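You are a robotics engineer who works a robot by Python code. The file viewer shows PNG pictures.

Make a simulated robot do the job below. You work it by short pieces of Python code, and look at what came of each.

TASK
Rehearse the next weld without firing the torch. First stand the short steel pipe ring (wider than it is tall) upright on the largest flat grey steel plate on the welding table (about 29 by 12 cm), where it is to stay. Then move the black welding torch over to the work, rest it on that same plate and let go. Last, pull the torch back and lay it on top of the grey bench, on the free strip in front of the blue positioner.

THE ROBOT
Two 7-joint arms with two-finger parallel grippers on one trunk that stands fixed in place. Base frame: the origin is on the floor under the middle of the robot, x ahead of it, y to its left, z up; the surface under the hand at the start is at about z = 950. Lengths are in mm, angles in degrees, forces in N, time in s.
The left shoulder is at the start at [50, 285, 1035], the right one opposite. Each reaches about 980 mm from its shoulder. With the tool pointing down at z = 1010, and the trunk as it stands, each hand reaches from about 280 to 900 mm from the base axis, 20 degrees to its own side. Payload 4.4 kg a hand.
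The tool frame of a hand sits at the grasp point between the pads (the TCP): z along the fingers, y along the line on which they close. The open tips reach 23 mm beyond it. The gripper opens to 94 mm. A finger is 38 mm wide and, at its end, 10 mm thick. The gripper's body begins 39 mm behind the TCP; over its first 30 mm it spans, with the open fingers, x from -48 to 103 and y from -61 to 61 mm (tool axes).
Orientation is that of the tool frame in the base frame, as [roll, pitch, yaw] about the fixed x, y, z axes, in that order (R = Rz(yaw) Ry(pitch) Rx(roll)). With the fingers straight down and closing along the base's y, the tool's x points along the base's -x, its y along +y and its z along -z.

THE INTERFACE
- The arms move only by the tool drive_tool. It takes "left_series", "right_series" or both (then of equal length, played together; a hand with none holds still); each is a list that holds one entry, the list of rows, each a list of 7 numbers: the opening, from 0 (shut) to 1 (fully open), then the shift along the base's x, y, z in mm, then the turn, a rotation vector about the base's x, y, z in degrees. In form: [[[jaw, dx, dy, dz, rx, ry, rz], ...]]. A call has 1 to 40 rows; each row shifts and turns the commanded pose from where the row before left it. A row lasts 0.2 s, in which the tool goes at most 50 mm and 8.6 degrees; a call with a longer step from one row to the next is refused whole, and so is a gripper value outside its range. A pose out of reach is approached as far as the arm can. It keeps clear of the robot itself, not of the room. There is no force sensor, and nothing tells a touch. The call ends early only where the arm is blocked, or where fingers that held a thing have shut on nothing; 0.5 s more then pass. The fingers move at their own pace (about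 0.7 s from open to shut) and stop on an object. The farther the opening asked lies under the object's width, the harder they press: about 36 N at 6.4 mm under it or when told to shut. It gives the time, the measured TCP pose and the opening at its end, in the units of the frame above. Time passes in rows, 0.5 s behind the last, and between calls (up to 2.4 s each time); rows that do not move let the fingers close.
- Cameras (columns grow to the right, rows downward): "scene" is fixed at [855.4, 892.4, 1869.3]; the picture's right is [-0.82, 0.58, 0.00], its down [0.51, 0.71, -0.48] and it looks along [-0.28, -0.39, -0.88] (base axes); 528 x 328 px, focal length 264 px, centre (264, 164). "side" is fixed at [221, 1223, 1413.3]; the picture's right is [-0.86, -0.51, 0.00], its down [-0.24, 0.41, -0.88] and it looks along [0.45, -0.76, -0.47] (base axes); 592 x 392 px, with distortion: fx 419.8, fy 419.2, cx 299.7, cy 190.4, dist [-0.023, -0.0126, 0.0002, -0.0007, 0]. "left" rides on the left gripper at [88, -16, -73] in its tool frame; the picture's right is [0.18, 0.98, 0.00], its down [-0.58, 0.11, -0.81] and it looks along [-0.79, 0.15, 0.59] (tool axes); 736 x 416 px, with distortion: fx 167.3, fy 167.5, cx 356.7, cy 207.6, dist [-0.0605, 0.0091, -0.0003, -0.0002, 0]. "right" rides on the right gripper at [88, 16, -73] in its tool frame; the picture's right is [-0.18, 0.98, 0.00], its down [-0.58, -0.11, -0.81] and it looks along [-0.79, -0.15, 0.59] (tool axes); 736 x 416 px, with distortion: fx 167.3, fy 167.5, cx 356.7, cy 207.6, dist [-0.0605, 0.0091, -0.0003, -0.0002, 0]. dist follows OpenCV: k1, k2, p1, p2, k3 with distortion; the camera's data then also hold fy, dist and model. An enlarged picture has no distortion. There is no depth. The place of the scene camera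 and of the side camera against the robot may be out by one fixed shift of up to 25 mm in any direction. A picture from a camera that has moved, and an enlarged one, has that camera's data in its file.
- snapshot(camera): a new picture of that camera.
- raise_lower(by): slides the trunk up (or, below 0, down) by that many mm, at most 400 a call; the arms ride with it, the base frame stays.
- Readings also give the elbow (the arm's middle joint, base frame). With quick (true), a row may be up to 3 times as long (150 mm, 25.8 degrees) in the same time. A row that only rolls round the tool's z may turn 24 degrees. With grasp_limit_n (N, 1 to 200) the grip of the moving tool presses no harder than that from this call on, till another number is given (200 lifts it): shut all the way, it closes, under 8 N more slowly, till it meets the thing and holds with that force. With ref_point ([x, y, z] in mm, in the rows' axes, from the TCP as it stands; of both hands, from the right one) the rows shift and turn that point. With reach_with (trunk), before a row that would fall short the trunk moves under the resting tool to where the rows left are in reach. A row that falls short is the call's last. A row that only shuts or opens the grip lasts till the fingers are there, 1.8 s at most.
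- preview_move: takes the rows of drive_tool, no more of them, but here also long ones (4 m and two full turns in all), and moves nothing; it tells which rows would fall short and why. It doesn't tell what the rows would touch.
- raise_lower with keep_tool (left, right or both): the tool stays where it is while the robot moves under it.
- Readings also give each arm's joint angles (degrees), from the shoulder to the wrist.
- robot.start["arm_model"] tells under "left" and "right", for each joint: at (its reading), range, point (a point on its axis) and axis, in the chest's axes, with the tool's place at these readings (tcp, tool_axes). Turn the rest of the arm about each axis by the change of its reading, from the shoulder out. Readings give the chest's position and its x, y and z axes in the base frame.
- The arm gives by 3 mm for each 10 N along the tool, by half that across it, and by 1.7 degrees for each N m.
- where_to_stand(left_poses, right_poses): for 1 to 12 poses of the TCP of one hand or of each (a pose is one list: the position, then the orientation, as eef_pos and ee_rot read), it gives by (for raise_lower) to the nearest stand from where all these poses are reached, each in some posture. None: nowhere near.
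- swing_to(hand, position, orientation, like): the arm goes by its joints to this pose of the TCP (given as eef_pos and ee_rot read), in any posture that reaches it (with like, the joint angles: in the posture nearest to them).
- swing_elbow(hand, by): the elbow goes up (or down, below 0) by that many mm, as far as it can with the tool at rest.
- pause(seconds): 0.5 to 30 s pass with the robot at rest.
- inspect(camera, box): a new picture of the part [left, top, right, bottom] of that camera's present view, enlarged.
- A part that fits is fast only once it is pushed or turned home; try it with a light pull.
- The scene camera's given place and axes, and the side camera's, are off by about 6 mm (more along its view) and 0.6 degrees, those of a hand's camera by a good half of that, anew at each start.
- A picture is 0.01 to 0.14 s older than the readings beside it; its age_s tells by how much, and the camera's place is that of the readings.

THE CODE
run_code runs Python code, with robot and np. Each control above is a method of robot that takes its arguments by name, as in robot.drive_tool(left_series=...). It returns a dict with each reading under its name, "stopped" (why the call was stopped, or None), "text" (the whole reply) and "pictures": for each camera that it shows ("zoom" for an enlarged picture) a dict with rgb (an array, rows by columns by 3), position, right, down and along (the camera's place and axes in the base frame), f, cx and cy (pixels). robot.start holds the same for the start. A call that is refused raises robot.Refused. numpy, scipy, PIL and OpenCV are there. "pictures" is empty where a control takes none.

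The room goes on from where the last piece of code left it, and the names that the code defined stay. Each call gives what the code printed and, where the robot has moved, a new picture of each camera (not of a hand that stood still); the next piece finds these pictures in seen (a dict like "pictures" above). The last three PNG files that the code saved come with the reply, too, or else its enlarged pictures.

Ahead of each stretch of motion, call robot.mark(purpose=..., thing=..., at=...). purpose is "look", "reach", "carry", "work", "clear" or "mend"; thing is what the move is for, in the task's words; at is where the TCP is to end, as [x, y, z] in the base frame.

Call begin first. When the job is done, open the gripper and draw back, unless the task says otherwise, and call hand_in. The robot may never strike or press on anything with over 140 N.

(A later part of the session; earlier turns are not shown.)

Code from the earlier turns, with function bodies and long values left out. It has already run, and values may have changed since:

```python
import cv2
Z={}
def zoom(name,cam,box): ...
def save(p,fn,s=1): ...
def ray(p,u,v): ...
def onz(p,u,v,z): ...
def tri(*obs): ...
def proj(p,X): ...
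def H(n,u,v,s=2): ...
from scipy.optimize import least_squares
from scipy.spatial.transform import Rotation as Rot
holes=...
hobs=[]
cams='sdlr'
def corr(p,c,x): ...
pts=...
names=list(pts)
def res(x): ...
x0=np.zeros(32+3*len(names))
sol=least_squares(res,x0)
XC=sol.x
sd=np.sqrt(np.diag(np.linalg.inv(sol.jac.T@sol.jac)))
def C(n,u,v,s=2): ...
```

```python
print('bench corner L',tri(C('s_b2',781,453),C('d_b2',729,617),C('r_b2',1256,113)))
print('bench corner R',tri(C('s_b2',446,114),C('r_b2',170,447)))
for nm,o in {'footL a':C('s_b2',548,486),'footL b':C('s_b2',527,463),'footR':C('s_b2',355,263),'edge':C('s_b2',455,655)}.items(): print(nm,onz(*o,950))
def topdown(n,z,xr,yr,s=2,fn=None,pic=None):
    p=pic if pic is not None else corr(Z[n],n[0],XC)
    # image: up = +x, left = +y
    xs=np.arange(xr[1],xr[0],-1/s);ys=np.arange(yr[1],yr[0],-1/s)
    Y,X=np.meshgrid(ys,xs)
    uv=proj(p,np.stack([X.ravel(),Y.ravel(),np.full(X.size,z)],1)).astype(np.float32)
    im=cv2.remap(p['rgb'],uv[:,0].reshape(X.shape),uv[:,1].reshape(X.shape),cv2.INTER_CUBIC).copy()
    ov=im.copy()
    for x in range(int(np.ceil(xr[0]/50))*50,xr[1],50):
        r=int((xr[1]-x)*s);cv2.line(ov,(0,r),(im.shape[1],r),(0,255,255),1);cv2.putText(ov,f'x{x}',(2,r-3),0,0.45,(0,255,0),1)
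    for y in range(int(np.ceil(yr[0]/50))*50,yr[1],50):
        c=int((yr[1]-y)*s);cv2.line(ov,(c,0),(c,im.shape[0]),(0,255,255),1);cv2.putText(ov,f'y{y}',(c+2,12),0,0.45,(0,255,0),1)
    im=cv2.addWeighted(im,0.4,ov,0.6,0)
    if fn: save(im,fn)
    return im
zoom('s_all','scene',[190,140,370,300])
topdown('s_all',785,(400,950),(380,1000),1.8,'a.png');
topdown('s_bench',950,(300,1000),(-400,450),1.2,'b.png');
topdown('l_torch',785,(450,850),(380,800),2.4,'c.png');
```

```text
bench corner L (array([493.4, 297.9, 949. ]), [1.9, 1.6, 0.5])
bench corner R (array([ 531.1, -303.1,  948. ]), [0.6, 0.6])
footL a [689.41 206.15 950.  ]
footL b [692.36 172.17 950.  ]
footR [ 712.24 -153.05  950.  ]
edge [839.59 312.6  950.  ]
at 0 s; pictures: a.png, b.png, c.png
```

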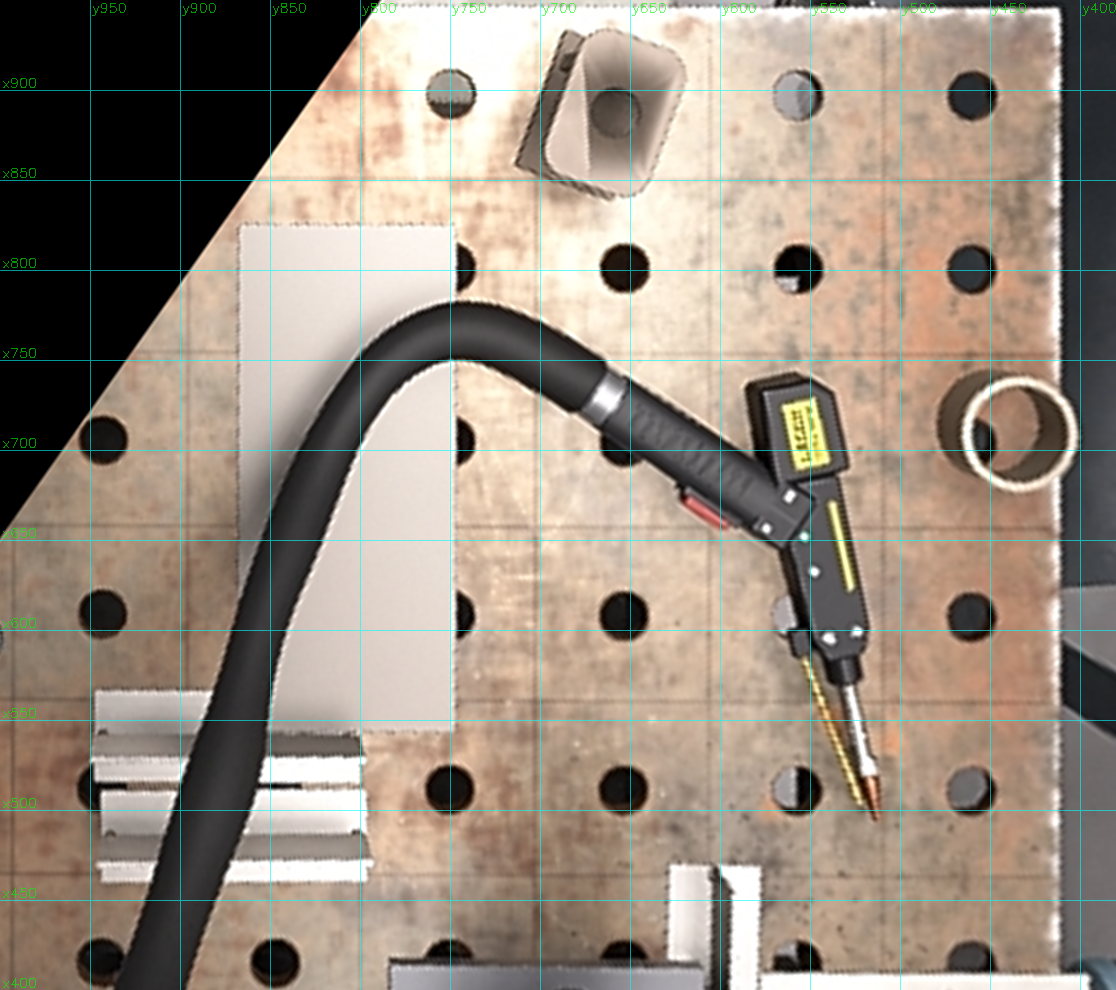

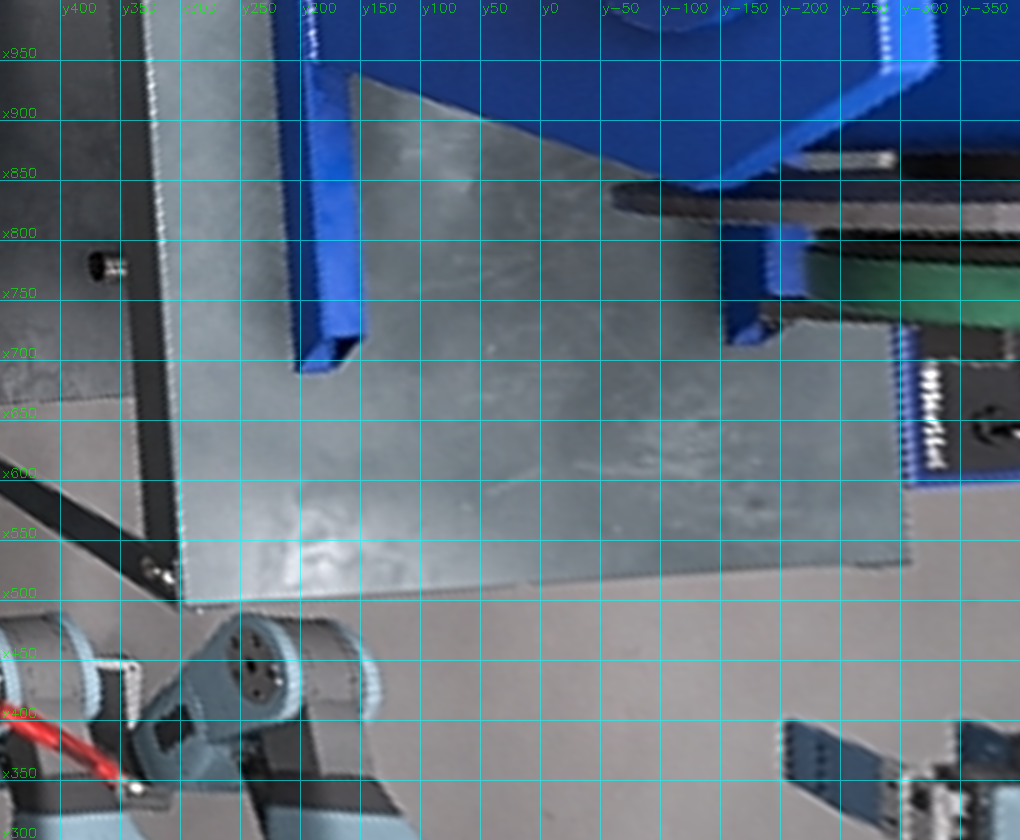

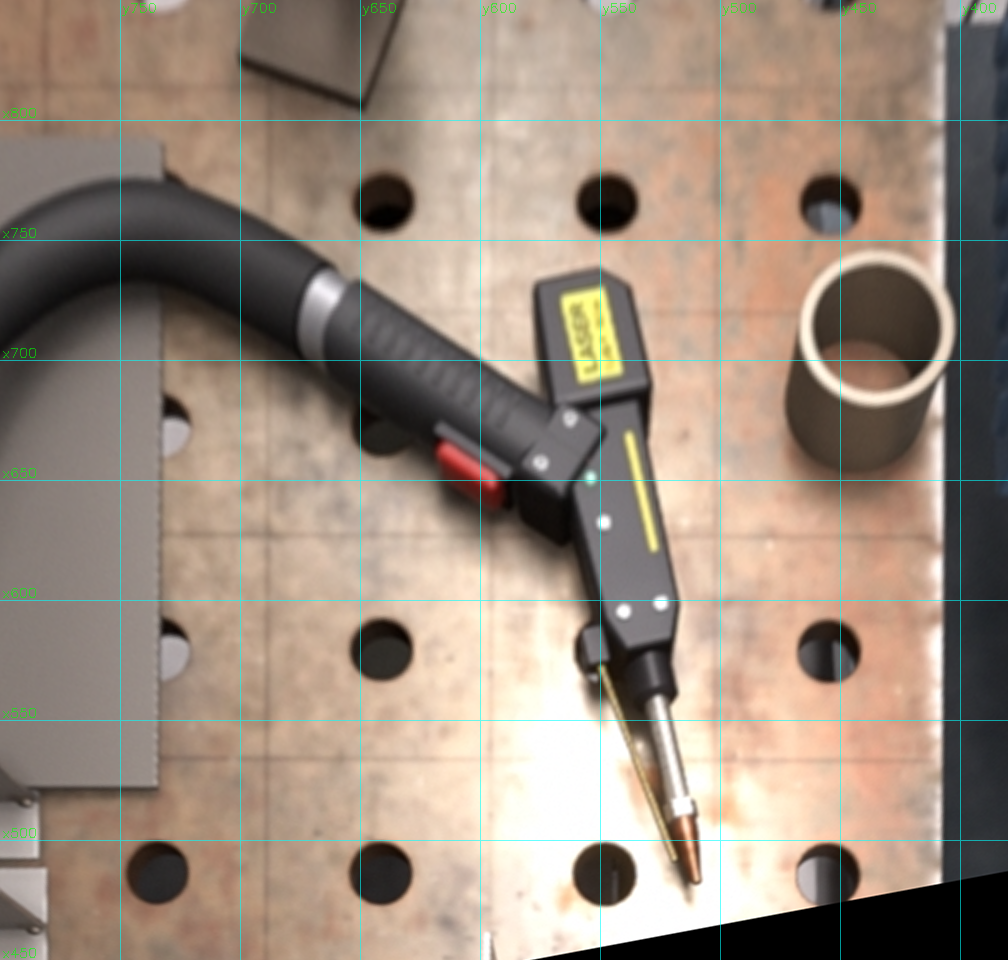

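```python
save(zoom('s_hose','scene',[340,140,528,328]),'a.png',2)
save(zoom('l_hose','left',[400,60,736,330]),'b.png',2)
save(zoom('r_hose','right',[540,0,736,160]),'c.png',2)
```

```text
at 0 s; pictures: a.png, b.png, c.png
```

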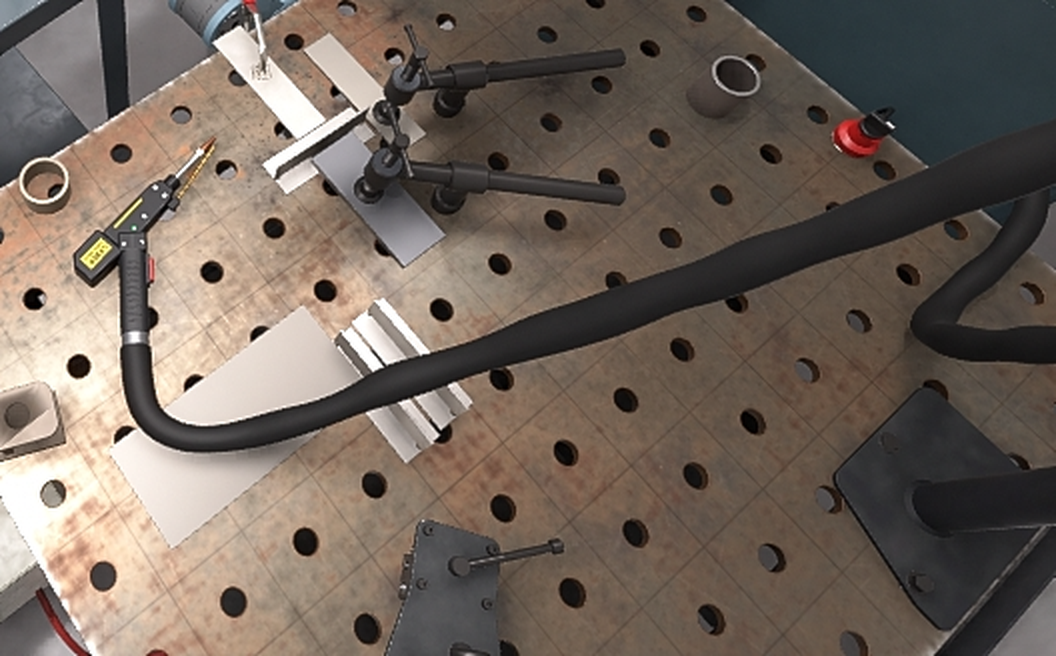

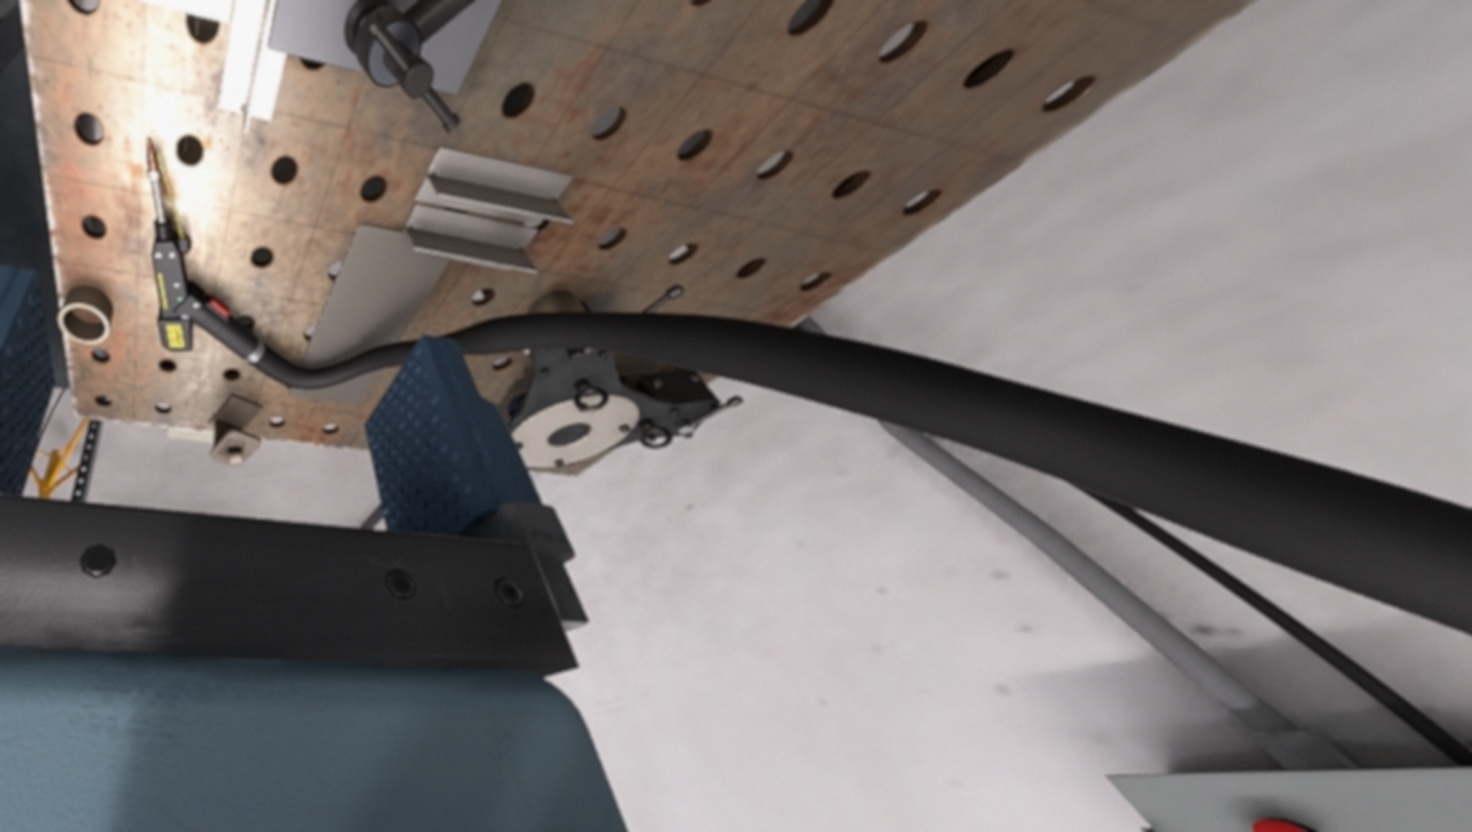

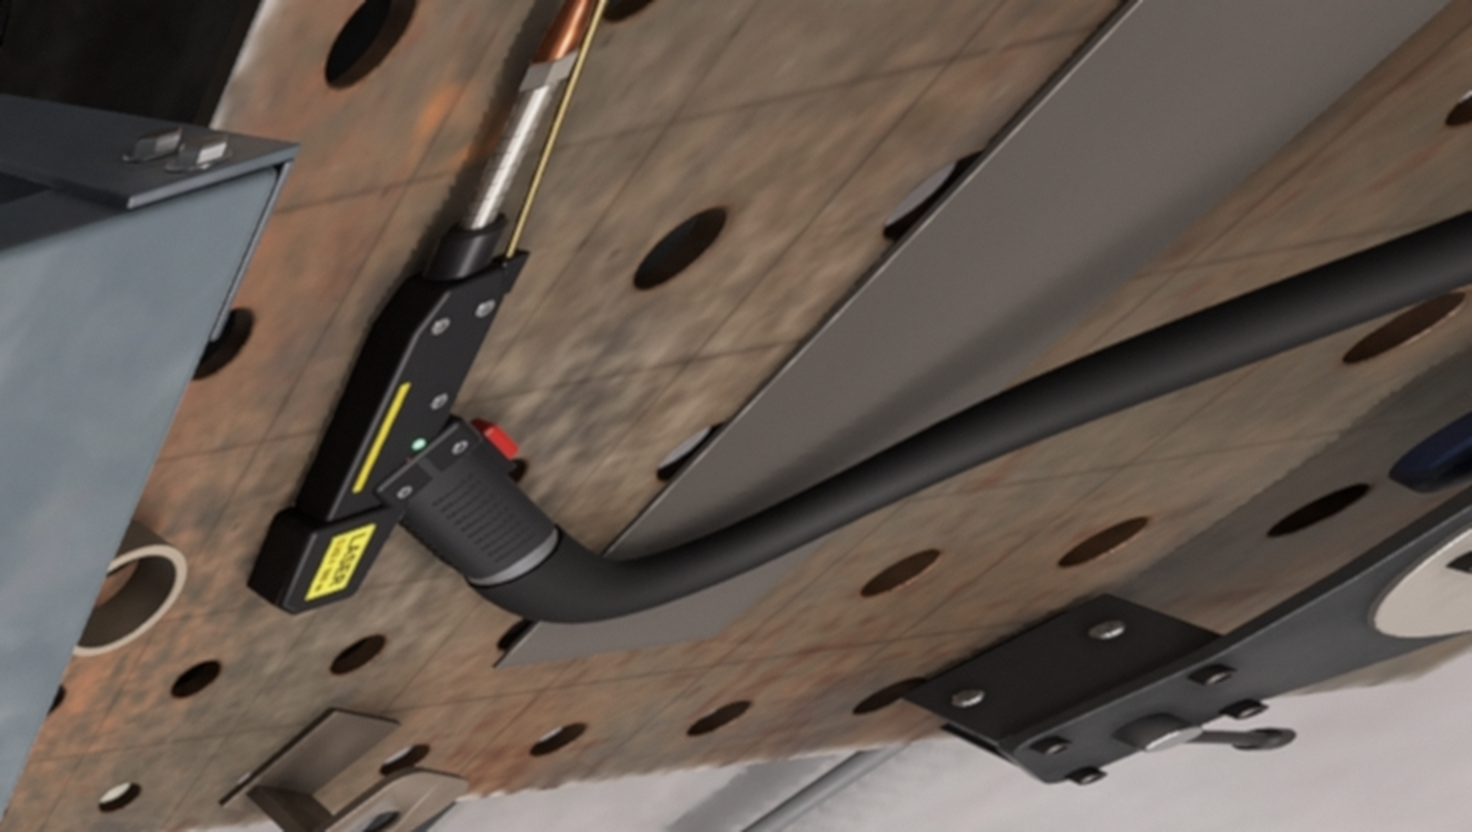

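```python
def dens(l,n=30):
    l=np.array(l,float);return np.concatenate([np.linspace(a,b,n,endpoint=False) for a,b in zip(l[:-1],l[1:])])
sh=[(134,338),(137,380),(150,415),(180,435),(220,438),(270,428),(330,408),(400,378),(500,347),(600,316),(700,284),(800,247),(900,212),(1000,173),(1050,155)]
lh=[(255,351),(280,369),(305,377),(335,374),(365,362),(410,352),(470,342),(510,333),(580,330),(660,333),(740,347),(820,368),(900,390),(1000,423),(1100,453),(1200,483),(1300,515),(1400,548),(1470,572)]
LD=dens(lh)
cs=corr(Z['s_hose'],'s',XC);cl=corr(Z['l_hose'],'l',XC)
hose=[]
for u,v in sh:
    best=min((tri((cs,u/2,v/2),(cl,a/2,b/2)) for a,b in LD),key=lambda t:t[1][0])
    print((u,v),best);hose.append(best[0])
Z['d0']=robot.start['pictures']['side']
im=cv2.resize(Z['d0']['rgb'],None,fx=2,fy=2)
for u,v in proj(corr(Z['d0'],'d',XC),np.array(hose)): cv2.circle(im,(int(2*u),int(2*v)),4,(0,255,0),-1)
save(im,'a.png')
# ring outer rim
rim={'s_torch':[(133,258),(303,256),(218,180),(218,338),(158,314),(279,311),(159,203),(278,202)],'l_torch':[(380,468),(499,494),(428,436),(452,529)],'d_torch':[(449,210),(540,157),(540,265)]}
def rr(x):
    return [np.linalg.norm(onz(*C(n,u,v),x[2])[:2]-x[:2])-x[3] for n,l in rim.items() for u,v in l]
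s=least_squares(rr,[710,435,790,31]);print(s.x,s.fun)
```

```text
(134, 338) (array([727.7, 664.8, 773.2]), [2.6, 2.6])
(137, 380) (array([753. , 702.4, 766.2]), [0.1, 0.1])
(150, 415) (array([763.5, 743.5, 769.5]), [0.2, 0.2])
(180, 435) (array([749.1, 781.3, 776.2]), [0.3, 0.3])
(220, 438) (array([716.1, 810.2, 786.3]), [0.1, 0.1])
(270, 428) (array([669. , 835.6, 812.5]), [0.4, 0.4])
(330, 408) (array([613.1, 858. , 853.9]), [0.3, 0.3])
(400, 378) (array([548.2, 878.8, 903.8]), [0.2, 0.2])
(500, 347) (array([476.3, 912.8, 978.3]), [0.4, 0.4])
(600, 316) (array([ 424.7,  941.9, 1067. ]), [0.2, 0.2])
(700, 284) (array([ 389.1,  964.2, 1153.1]), [0.2, 0.2])
(800, 247) (array([ 360.1,  979.4, 1222.6]), [4.7, 4.7])
(900, 212) (array([ 339. ,  990.6, 1243.8]), [36.2, 36.2])
(1000, 173) (array([ 322.2,  997.5, 1266.9]), [65.4, 65.4])
(1050, 155) (array([ 315.7, 1001.1, 1278.1]), [78.5, 78.5])
[709.22 436.85 789.65  31.76] [-0.16 -0.14 -0.16  0.14 -1.08  0.01  0.37 -0.72  0.64  0.47 -0.05  0.44 -0.1  -0.01  0.34]
at 0 s; pictures: a.png
```

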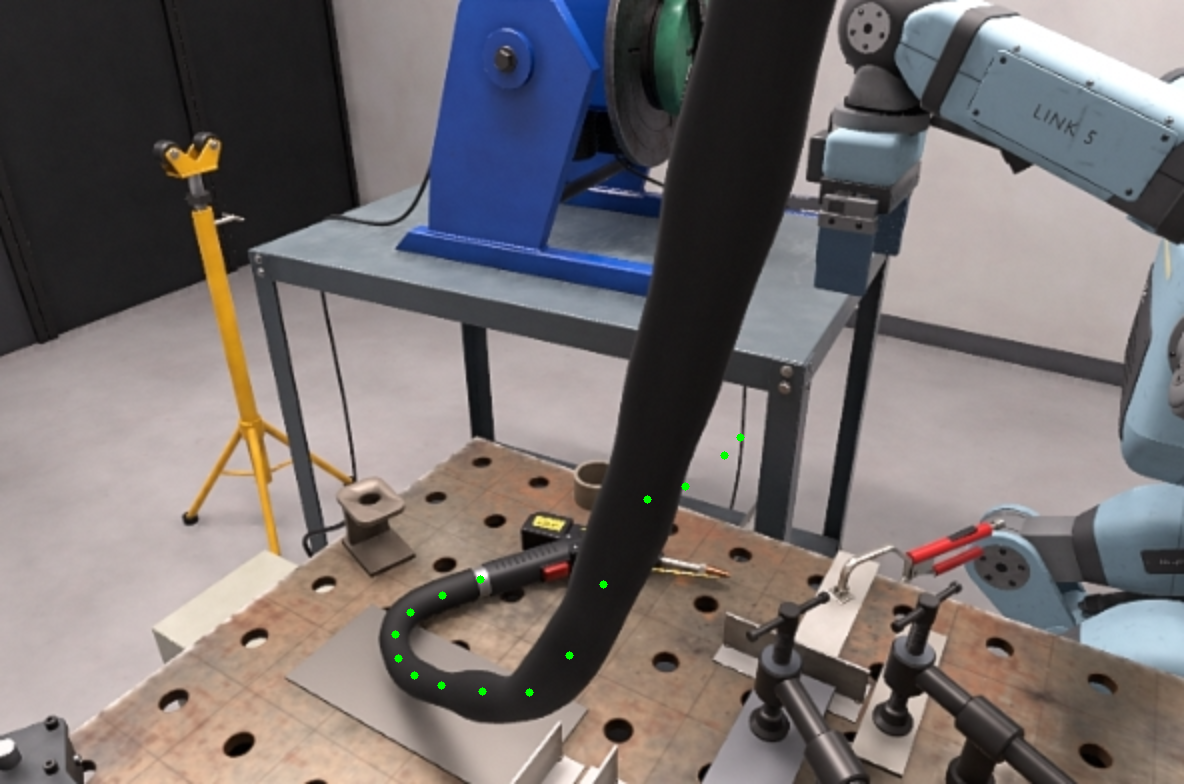

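```python
save(zoom('s_cl','scene',[275,110,410,220]),'a.png',2)
save(zoom('d_cl','side',[340,245,560,392]),'b.png',2)
save(zoom('l_cl','left',[260,0,500,110]),'c.png',2)
dh=[(647,499),(668,420),(690,330),(715,240),(735,160),(755,80),(770,0)]
DD=dens(dh);cd=corr(Z['d0'],'d',XC)
for u,v in sh[-4:]:
    print(min((tri((cs,u/2,v/2),(cd,a/2,b/2)) for a,b in DD),key=lambda t:t[1][0]))
print('rib top',tri(C('s_plate',667,158),C('d_plate',975,578),C('l_plate',719,361)))
print('rib2 top',tri(C('s_plate',744,88),C('d_plate',1153,656),C('l_plate',780,224)))
```

```text
(array([ 359. ,  979.9, 1228.8]), [0.1, 0.1])
(array([ 341.3,  992.7, 1298.6]), [0.1, 0.1])
(array([ 326.3, 1001.5, 1358.4]), [0.1, 0.1])
(array([ 320. , 1006. , 1384.2]), [0.1, 0.1])
rib top (array([531.2, 799.7, 798.2]), [0.2, 0.3, 0.2])
rib2 top (array([475.1, 795.7, 797.4]), [0.3, 0.6, 0.4])
at 0 s; pictures: a.png, b.png, c.png
```

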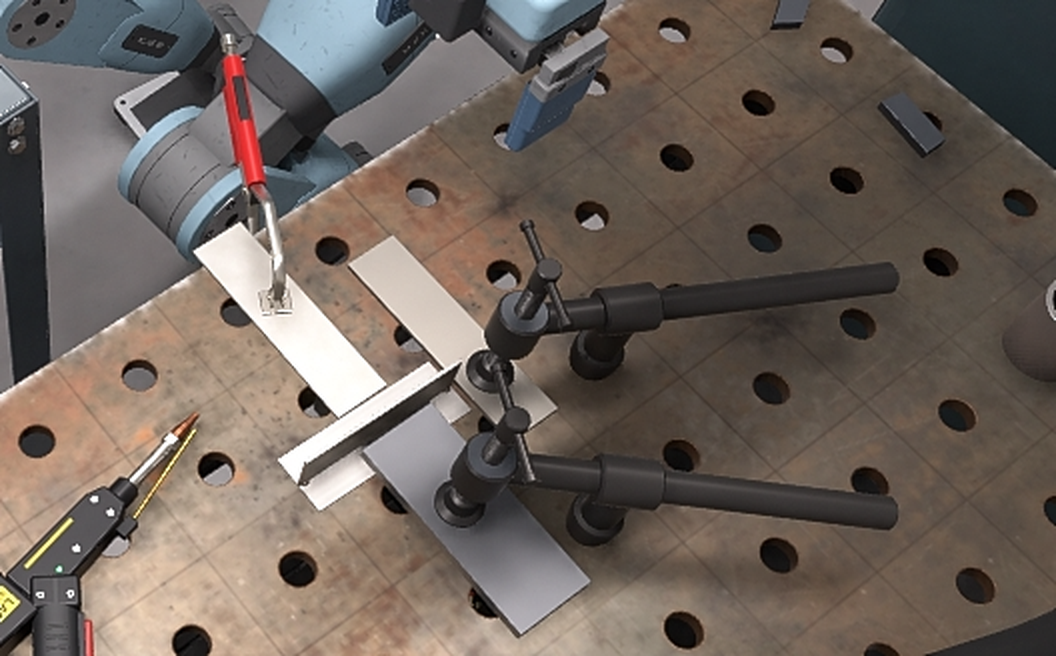

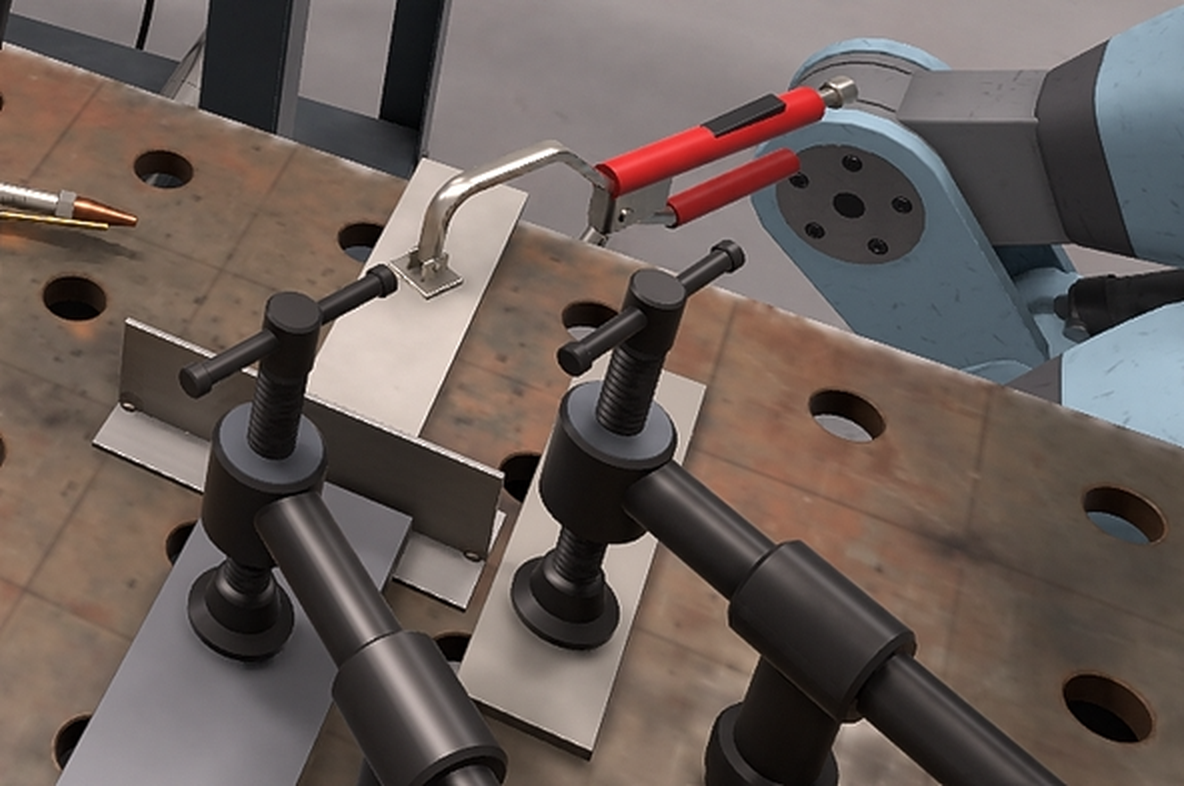

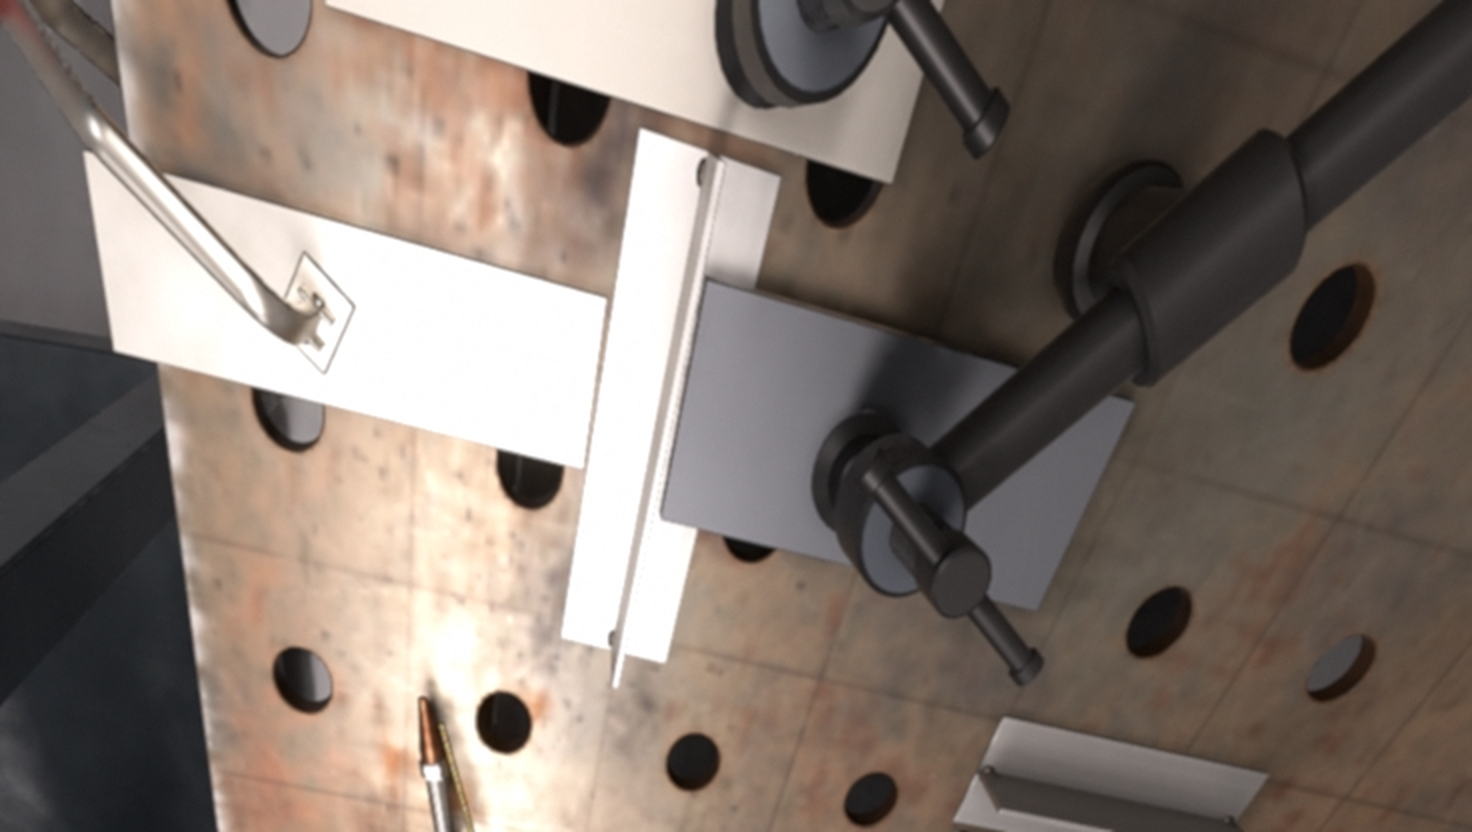

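```python
print('clamp1 top',tri(C('s_cl',517,417),C('d_cl',293,309),C('l_cl',961,580)))
print('clamp1 bar end',tri(C('s_cl',530,480),C('d_cl',190,380),C('l_cl',1025,668)))
print('clamp2 top',tri(C('s_cl',549,268),C('d_cl',658,285)))
print('pliers end',tri(C('s_cl',228,40),C('d_cl',845,90)))
print('tee3',tri(C('s_cl',304,464),C('d_cl',127,320),C('l_cl',616,686)))
def RR(yaw,lean=0,leandir=0):
    # yaw: turn about z from the start pose; lean: fingertips lean outward toward leandir
    R=Rot.from_euler('z',yaw,degrees=True)*Rot.from_euler('xyz',[180,0,180],degrees=True)
    a=np.radians(leandir)
    return Rot.from_rotvec(np.radians(lean)*np.array([np.sin(a),-np.cos(a),0]))*R
def pose(p,R): return [float(v) for v in list(p)+list(R.as_euler('xyz',degrees=True))]
P=[pose([709,437,780],RR(0)),pose([571,780,786],RR(0)),pose([621,539,776],RR(11)),pose([690,752,781],RR(26)),pose([590,120,976],RR(61)),pose([590,120,1060],RR(61))]
for p in P: print(np.round(p),robot.where_to_stand(left_poses=[p])['text'])
print(robot.where_to_stand(left_poses=P)['text'])
```

```text
clamp1 top (array([369.1, 686.1, 919.3]), [0.6, 1.2, 1.2])
clamp1 bar end (array([389.2, 723. , 910. ]), [0.7, 1.1, 1.0])
clamp2 top (array([270.7, 613.3, 918.6]), [0.1, 0.1])
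pliers end (array([231.9, 222.7, 751. ]), [0.1, 0.1])
tee3 (array([458.1, 596.3, 796.2]), [0.9, 0.8, 1.0])
[709. 437. 780. 180.   0. 180.] by: 0.0
[571. 780. 786. 180.   0. 180.] by: 0.0
[ 621.  539.  776. -180.    0. -169.] by: 0.0
[ 690.  752.  781.  180.    0. -154.] by: None
[ 590.  120.  976. -180.    0. -119.] by: 0.0
[ 590.  120. 1060. -180.    0. -119.] by: 0.0
by: None
at 0 s; pictures: scene, side
```

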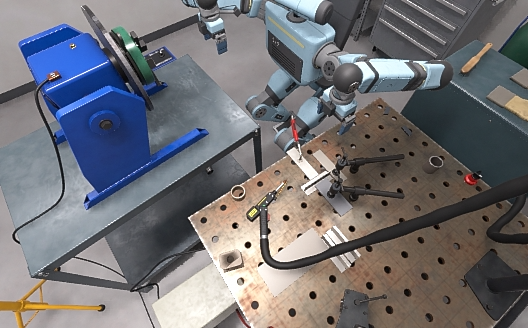

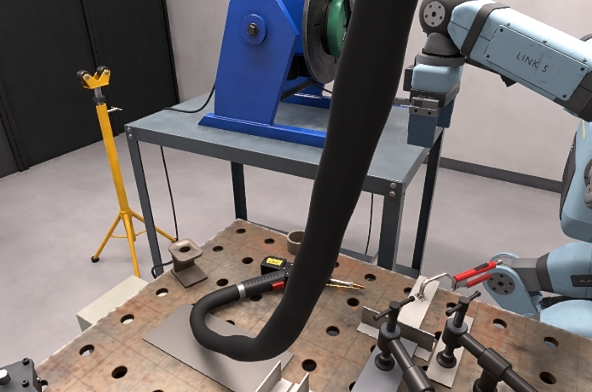

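```python
for lean in (5,10,15):
  for p in ([690,752,783],[680,760,783],[700,770,783]):
    print(lean,p,robot.where_to_stand(left_poses=[pose(p,RR(26,lean,26))])['text'])
cur={'p':np.array(robot.start['left_eef_pos'],float),'R':Rot.from_euler('xyz',robot.start['left_ee_rot'],degrees=True),'j':1.0}
def longrows(wps):
    p,R=cur['p'],cur['R'];rows=[]
    for q,S in wps:
        q=np.array(q,float);rows.append([1.0]+list(map(float,q-p))+list(map(float,(S*R.inv()).as_rotvec(degrees=True))));p,R=q,S
    return rows
W=[([680,445,900],RR(0)),([709,437,782],RR(0)),([709,437,850],RR(0)),([571,775,850],RR(0)),([571,780,787],RR(0)),([571,775,860],RR(0)),([621,539,860],RR(11,10,11)),([621,539,778],RR(11,10,11)),([621,539,820],RR(11,10,11)),([690,752,820],RR(26,10,26)),([690,752,783],RR(26,10,26)),([660,650,950],RR(26,10,26)),([600,400,1050],RR(50,10,50)),([590,120,1030],RR(61,10,61)),([590,120,977],RR(61,10,61))]
r=robot.preview_move(left_series=[longrows(W)]);print(r)
```

```text
5 [690, 752, 783] by: -100.0
5 [680, 760, 783] by: -100.0
5 [700, 770, 783] by: None
10 [690, 752, 783] by: 0.0
10 [680, 760, 783] by: 0.0
10 [700, 770, 783] by: None
15 [690, 752, 783] by: 0.0
15 [680, 760, 783] by: 0.0
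15 [700, 770, 783] by: 0.0
{'stopped': None, 'text': 'left hand would fall short: row 11, 14, 15 (row 11: joint 1, 5 at its end (1 is at the shoulder); short by 25.0 mm and 0.0 degrees; another posture of the arm reaches the last pose; with reach_with the robot looks for a place from which the rows are in reach)', 'left hand would fall short': 'row 11, 14, 15 (row 11: joint 1, 5 at its end (1 is at the shoulder); short by 25.0 mm and 0.0 degrees; another posture of the arm reaches the last pose; with reach_with the robot looks for a place from which the rows are in reach)', 'pictures': {}}
at 0 s; pictures: scene, side
```

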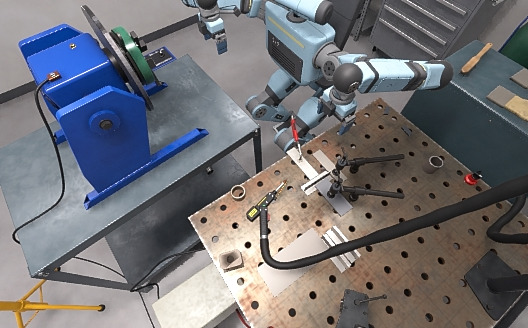

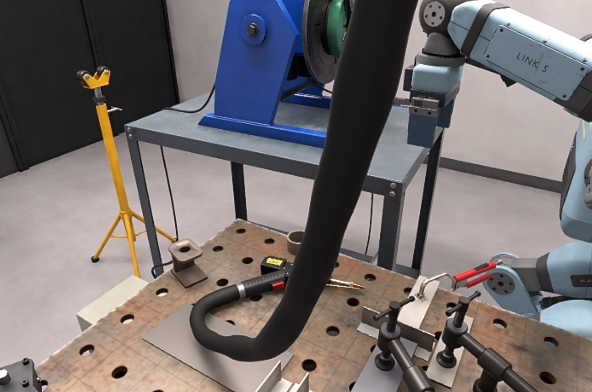

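```python
AM=robot.start['arm_model']
def fk(q,hand='left',chest=(-0.6,-0.6,1035.7)):
    m=AM[hand];R=np.eye(3);t=np.zeros(3);pts=[]
    for i in range(7):
        a=np.array(m['axis'][i]);a=a/np.linalg.norm(a);c=np.array(m['point'][i])
        pts.append(R@c+t)
        Ri=Rot.from_rotvec(a*np.radians(q[i]-m['at'][i])).as_matrix()
        t=t+R@(c-Ri@c);R=R@Ri
    return R@np.array(m['tcp'])+t+chest,R@np.array(m['tool_axes']).T,np.array(pts)+chest
lo,hi=np.array(AM['left']['range']).T
def ik(p,R,q0,chest=(-0.6,-0.6,1035.7),ez=None):
    def f(q):
        P,M,pts=fk(q,chest=chest)
        r=list(P-p)+list(5*(Rot.from_matrix(M)*R.inv()).as_rotvec(degrees=True))+list(0.02*(q-q0))
        if ez is not None: r.append(0.1*(pts[3][2]-ez))
        return r
    s=least_squares(f,np.clip(q0,lo+1,hi-1),bounds=(lo,hi));return s.x,np.linalg.norm(s.fun[:6])
q=np.array(AM['left']['at'])
print('present branch')
for p,R in W:
    q,e=ik(np.array(p,float),R,q);print(p,q.round(0),round(e,1),fk(q)[2][3].round(0))
print('present branch low')
q=np.array(AM['left']['at']);ch=(-0.6,-0.6,935)
for p,R in W:
    q,e=ik(np.array(p,float),R,q,ch);print(p,q.round(0),round(e,1),fk(q,chest=ch)[2][3].round(0))
rng=np.random.default_rng(0);S=[]
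for k in range(40):
    q,e=ik(np.array(W[0][0],float),W[0][1],rng.uniform(lo,hi),ez=1150)
    if e<1 and not any(np.abs(q-s).max()<20 for s in S): S.append(q);print('sol',q.round(0),fk(q)[2][3].round(0))
```

```text
present branch
[680, 445, 900] [-52. 143.  26.  81. 130. -63.  16.] 0.0 [ 328.  532. 1231.]
[709, 437, 782] [-66. 147.  27.  73. 131. -55.  15.] 0.0 [ 382.  507. 1164.]
[709, 437, 850] [-60. 146.  28.  74. 132. -60.  15.] 0.0 [ 363.  512. 1199.]
[571, 775, 850] [-50. 118.  17.  64. 124. -68. -16.] 0.0 [ 216.  653. 1151.]
[571, 780, 787] [-59. 118.  20.  62. 126. -62. -18.] 0.0 [ 235.  651. 1124.]
[571, 775, 860] [-49. 118.  17.  64. 124. -69. -16.] 0.0 [ 214.  653. 1155.]
[621, 539, 860] [-43. 131.  15.  92. 118. -48.  28.] 0.0 [ 257.  596. 1227.]
[621, 539, 778] [-53. 132.  15.  90. 116. -40.  30.] 0.0 [ 290.  591. 1193.]
[621, 539, 820] [-48. 132.  15.  91. 117. -44.  29.] 0.0 [ 273.  594. 1211.]
[690, 752, 820] [-66. 139.   2.  47. 161. -53.  -3.] 0.7 [ 348.  559. 1147.]
[690, 752, 783] [-66. 139.   0.  52. 162. -47.  -3.] 16.1 [ 347.  560. 1146.]
[660, 650, 950] [-41. 147.  -8.  72. 158. -51.   8.] 0.0 [ 296.  515. 1285.]
[600, 400, 1050] [-27. 147.  19.  98. 129. -65.  76.] 0.0 [ 228.  508. 1344.]
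[590, 120, 1030] [-66. 147.  81. 101. 102. -93. 127.] 39.5 [ 382.  497. 1180.]
[590, 120, 977] [-66. 147.  75. 104. 101. -86. 128.] 41.1 [ 383.  497. 1178.]
present branch low
[680, 445, 900] [-44. 144.  27.  78. 133. -73.  14.] 0.0 [ 303.  525. 1169.]
[709, 437, 782] [-57. 146.  27.  74. 132. -63.  14.] 0.0 [ 354.  512. 1114.]
[709, 437, 850] [-51. 146.  28.  73. 134. -69.  13.] 0.0 [ 337.  511. 1142.]
[571, 775, 850] [-39. 120.  15.  63. 123. -78. -17.] 0.0 [ 199.  647. 1087.]
[571, 780, 787] [-46. 118.  16.  63. 124. -72. -17.] 0.0 [ 210.  651. 1064.]
[571, 775, 860] [-39. 120.  15.  63. 123. -79. -17.] 0.0 [ 198.  646. 1090.]
[621, 539, 860] [-34. 131.  16.  91. 121. -59.  25.] 0.0 [ 223.  596. 1158.]
[621, 539, 778] [-41. 131.  15.  92. 118. -50.  27.] 0.0 [ 249.  598. 1131.]
[621, 539, 820] [-37. 131.  16.  92. 120. -55.  26.] 0.0 [ 235.  598. 1145.]
[690, 752, 820] [-59. 131.  24.  47. 132. -66.   7.] 0.0 [ 299.  598. 1062.]
[690, 752, 783] [-63. 130.  25.  48. 133. -63.   7.] 0.0 [ 304.  600. 1046.]
[660, 650, 950] [-37. 133.  18.  67. 127. -72.  22.] 0.0 [ 240.  588. 1155.]
[600, 400, 1050] [-23. 147.  24.  90. 132. -78.  72.] 0.0 [ 205.  506. 1256.]
[590, 120, 1030] [ -64.  147.   90.   97.  105. -102.  125.] 50.8 [ 375.  496. 1095.]
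[590, 120, 977] [-66. 147.  87.  99. 103. -98. 126.] 42.6 [ 382.  496. 1082.]
sol [ 108.  -22.  115.   81. -110.  -76.  -53.] [ 429.  146. 1152.]
sol [ 115.   49. -126.   81.  -71.   77. -156.] [ 316.  590. 1146.]
sol [ 115.   49. -126.   81.  109.  -77.   24.] [ 316.  589. 1148.]
sol [108. -22. 114.  81.  71.  77. 127.] [ 430.  145. 1149.]
sol [-65. 131.  53.  81. 110. -76.  24.] [ 317.  589. 1149.]
at 0 s; pictures: none, as the robot has not moved
```

```python
q0=np.array(AM['left']['at'])
PA=np.array([670,470,930.])
qa,e=ik(PA,RR(0),np.array([108,45,-118,81,105,-77,24.]),ez=1130);print(qa,e)
for s in np.linspace(0,1,11):
    P,M,pts=fk(q0+s*(qa-q0));print(round(s,1),P.round(0),M[:,2].round(2),pts[3].round(0))
q=qa
for p,R in W:
    q,e=ik(np.array(p,float),R,q);print(p,q.round(0),round(e,1),fk(q)[2][3].round(0))
```

```text
[ 112.82   53.36 -117.3    80.85  104.67  -83.82   23.47] 0.0007863247173989197
0.0 [ 381.  572. 1207.] [ 0.  0. -1.] [  11.  652. 1237.]
0.1 [ 381.  622. 1160.] [ 0.04 -0.13 -0.99] [  -1.  674. 1185.]
0.2 [ 393.  652. 1103.] [ 0.06 -0.24 -0.97] [   3.  691. 1134.]
0.3 [ 417.  661. 1046.] [ 0.07 -0.34 -0.94] [  22.  701. 1088.]
0.4 [453. 649. 994.] [ 0.05 -0.4  -0.91] [  54.  705. 1051.]
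0.5 [494. 621. 951.] [ 0.03 -0.44 -0.9 ] [  96.  702. 1027.]
0.6 [537. 583. 922.] [-0.01 -0.43 -0.9 ] [ 143.  694. 1017.]
0.7 [577. 542. 905.] [-0.04 -0.38 -0.92] [ 191.  680. 1024.]
0.8 [613. 506. 901.] [-0.05 -0.29 -0.95] [ 235.  661. 1046.]
0.9 [643. 480. 908.] [-0.04 -0.16 -0.99] [ 272.  638. 1083.]
1.0 [670. 470. 930.] [ 0. -0. -1.] [ 297.  611. 1130.]
[680, 445, 900] [ 110.   51. -118.   81.  104.  -81.   26.] 0.0 [ 315.  599. 1122.]
[709, 437, 782] [  99.   45. -119.   73.  103.  -71.   24.] 0.0 [ 354.  571. 1073.]
[709, 437, 850] [ 104.   46. -118.   74.  104.  -76.   24.] 0.0 [ 344.  577. 1101.]
[571, 775, 850] [ 108.   73. -119.   64.  100.  -81.  -11.] 0.0 [ 186.  681. 1069.]
[571, 780, 787] [ 101.   71. -121.   62.  103.  -74.  -13.] 0.0 [ 199.  677. 1054.]
[571, 775, 860] [ 109.   73. -119.   64.  100.  -82.  -11.] 0.0 [ 185.  681. 1071.]
[621, 539, 860] [ 109.   67. -117.   92.   91.  -72.   35.] 0.0 [ 221.  665. 1085.]
[621, 539, 778] [ 102.   66. -120.   90.   89.  -63.   36.] 0.0 [ 235.  660. 1065.]
[621, 539, 820] [ 106.   67. -118.   91.   90.  -68.   35.] 0.0 [ 227.  664. 1075.]
[690, 752, 820] [  96.   58. -113.   47.  102.  -69.   14.] 0.0 [ 286.  632. 1052.]
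[690, 752, 783] [  92.   57. -113.   46.  104.  -66.   13.] 0.0 [ 292.  628. 1036.]
[660, 650, 950] [ 111.   65. -111.   72.   94.  -82.   32.] 0.0 [ 235.  656. 1099.]
[600, 400, 1050] [ 122.   56. -109.   98.   99.  -95.   89.] 0.0 [ 266.  621. 1166.]
[590, 120, 1030] [ 119.   26. -106.   96.  107.  -91.  126.] 0.0 [ 392.  450. 1215.]
[590, 120, 977] [ 115.   26. -108.   98.  104.  -87.  128.] 0.0 [ 402.  451. 1194.]
at 0 s; pictures: none, as the robot has not moved
```

```python
save(zoom('d_g','side',[380,0,500,160]),'a.png',2)
save(zoom('s_g','scene',[305,60,385,140]),'b.png',2)
```

```text
at 0 s; pictures: a.png, b.png
```

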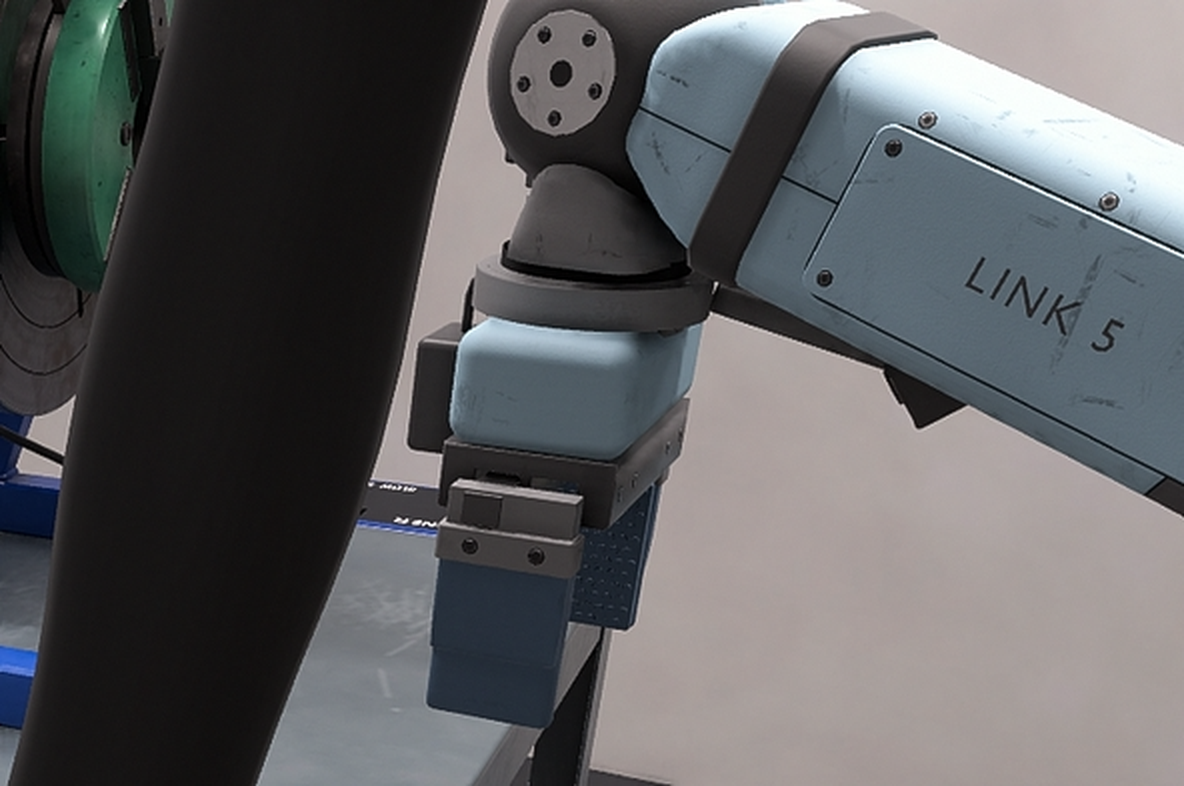

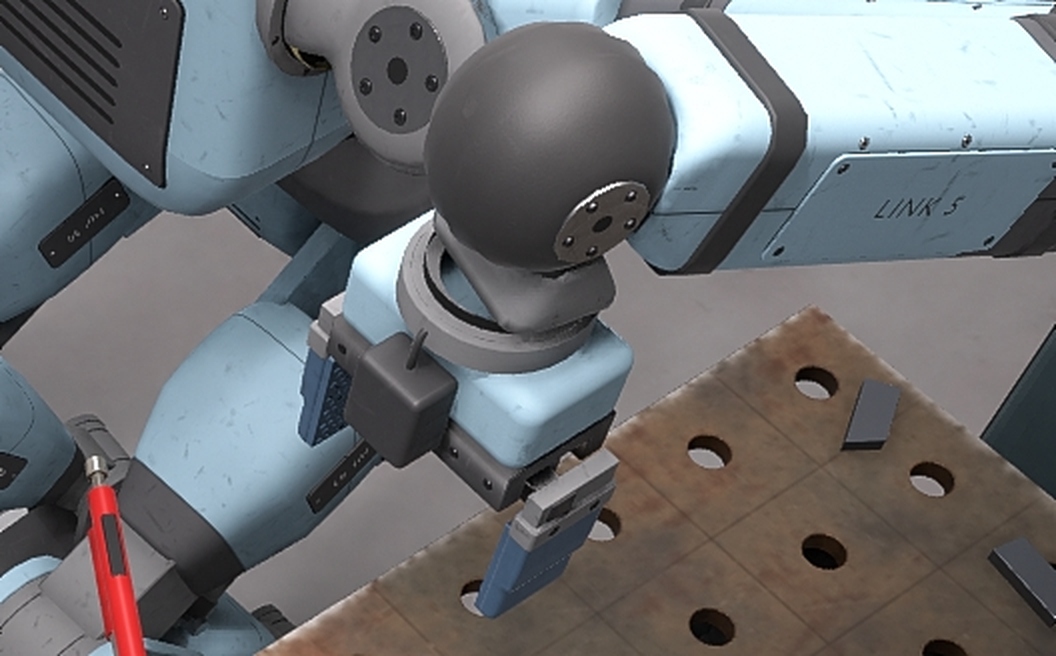

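```python
def upd(r):
    cur['p']=np.array(r['left_eef_pos'],float);cur['R']=Rot.from_euler('xyz',r['left_ee_rot'],degrees=True)
robot.mark(purpose='reach',thing='short steel pipe ring',at=[709,437,784])
PA=np.array([690,455,940.])
qa,e=ik(PA,RR(0),qa,ez=1140)
r=robot.swing_to(hand='left',position=list(map(float,PA)),orientation=[180,0,180],like=list(map(float,qa)))
print(r['text']);upd(r)
```

```text
t: 4.5
left_eef_pos: [690.5, 455.1, 939.7]
left_ee_rot: [180.0, -0.2, 179.8]
left_finger_gap: 94.1
left_joint angles: [110.2, 50.4, -113.1, 77.1, 104.1, -86.2, 23.5]
left_elbow: [315.9, 598.0, 1128.5]
right_eef_pos: [509.0, 39.9, 1225.0]
right_ee_rot: [-179.9, 0.1, 180.0]
right_finger_gap: 94.1
right_joint angles: [113.8, 6.2, -70.4, 77.8, -69.4, 115.1, -99.6]
right_elbow: [431.7, -312.7, 1208.2]
trunk travel left (down, up): [-115.0, 449.0]
chest position: [-0.6, -0.7, 1035.5]
chest axes: [[1.0, 0.0, 0.0], [0.0, 1.0, 0.0001], [0.0, -0.0001, 1.0]]
at 4 s; pictures: scene, left, side
```

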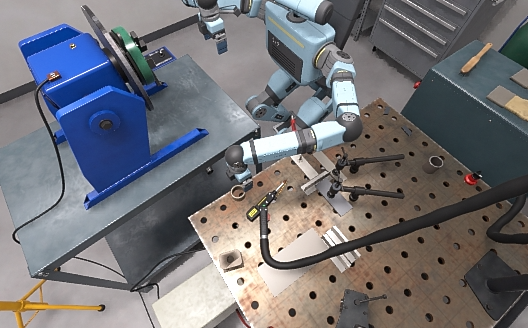

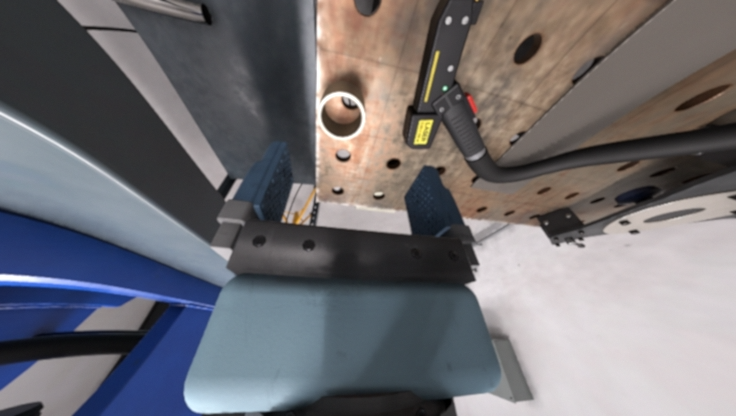

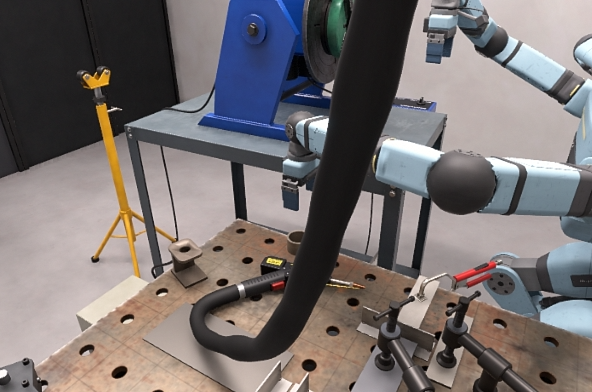

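```python
zoom('l_ring','left',[290,10,540,200])
def overlay(n,curves,fn,s=2):
    p=corr(Z[n],n[0],XC);im=cv2.resize(p['rgb'],None,fx=s,fy=s,interpolation=cv2.INTER_CUBIC)
    for c in curves:
        for u,v in proj(p,c): cv2.circle(im,(int(round((u+.5)*s-.5)),int(round((v+.5)*s-.5))),2,(0,255,0),-1)
    save(im,fn)
def circ(x,y,z,r,n=36):
    a=np.linspace(0,2*np.pi,n,endpoint=False);return np.stack([x+r*np.cos(a),y+r*np.sin(a),np.full(n,z)],1)
overlay('l_ring',[circ(709.2,436.9,789.6,31.8),circ(709.2,436.9,749.6,31.8),XC[32:].reshape(-1,3)],'a.png')
topdown('l_ring',789.6,(560,780),(380,700),3.5,'b.png');
```

```text
at 4 s; pictures: a.png, b.png
```

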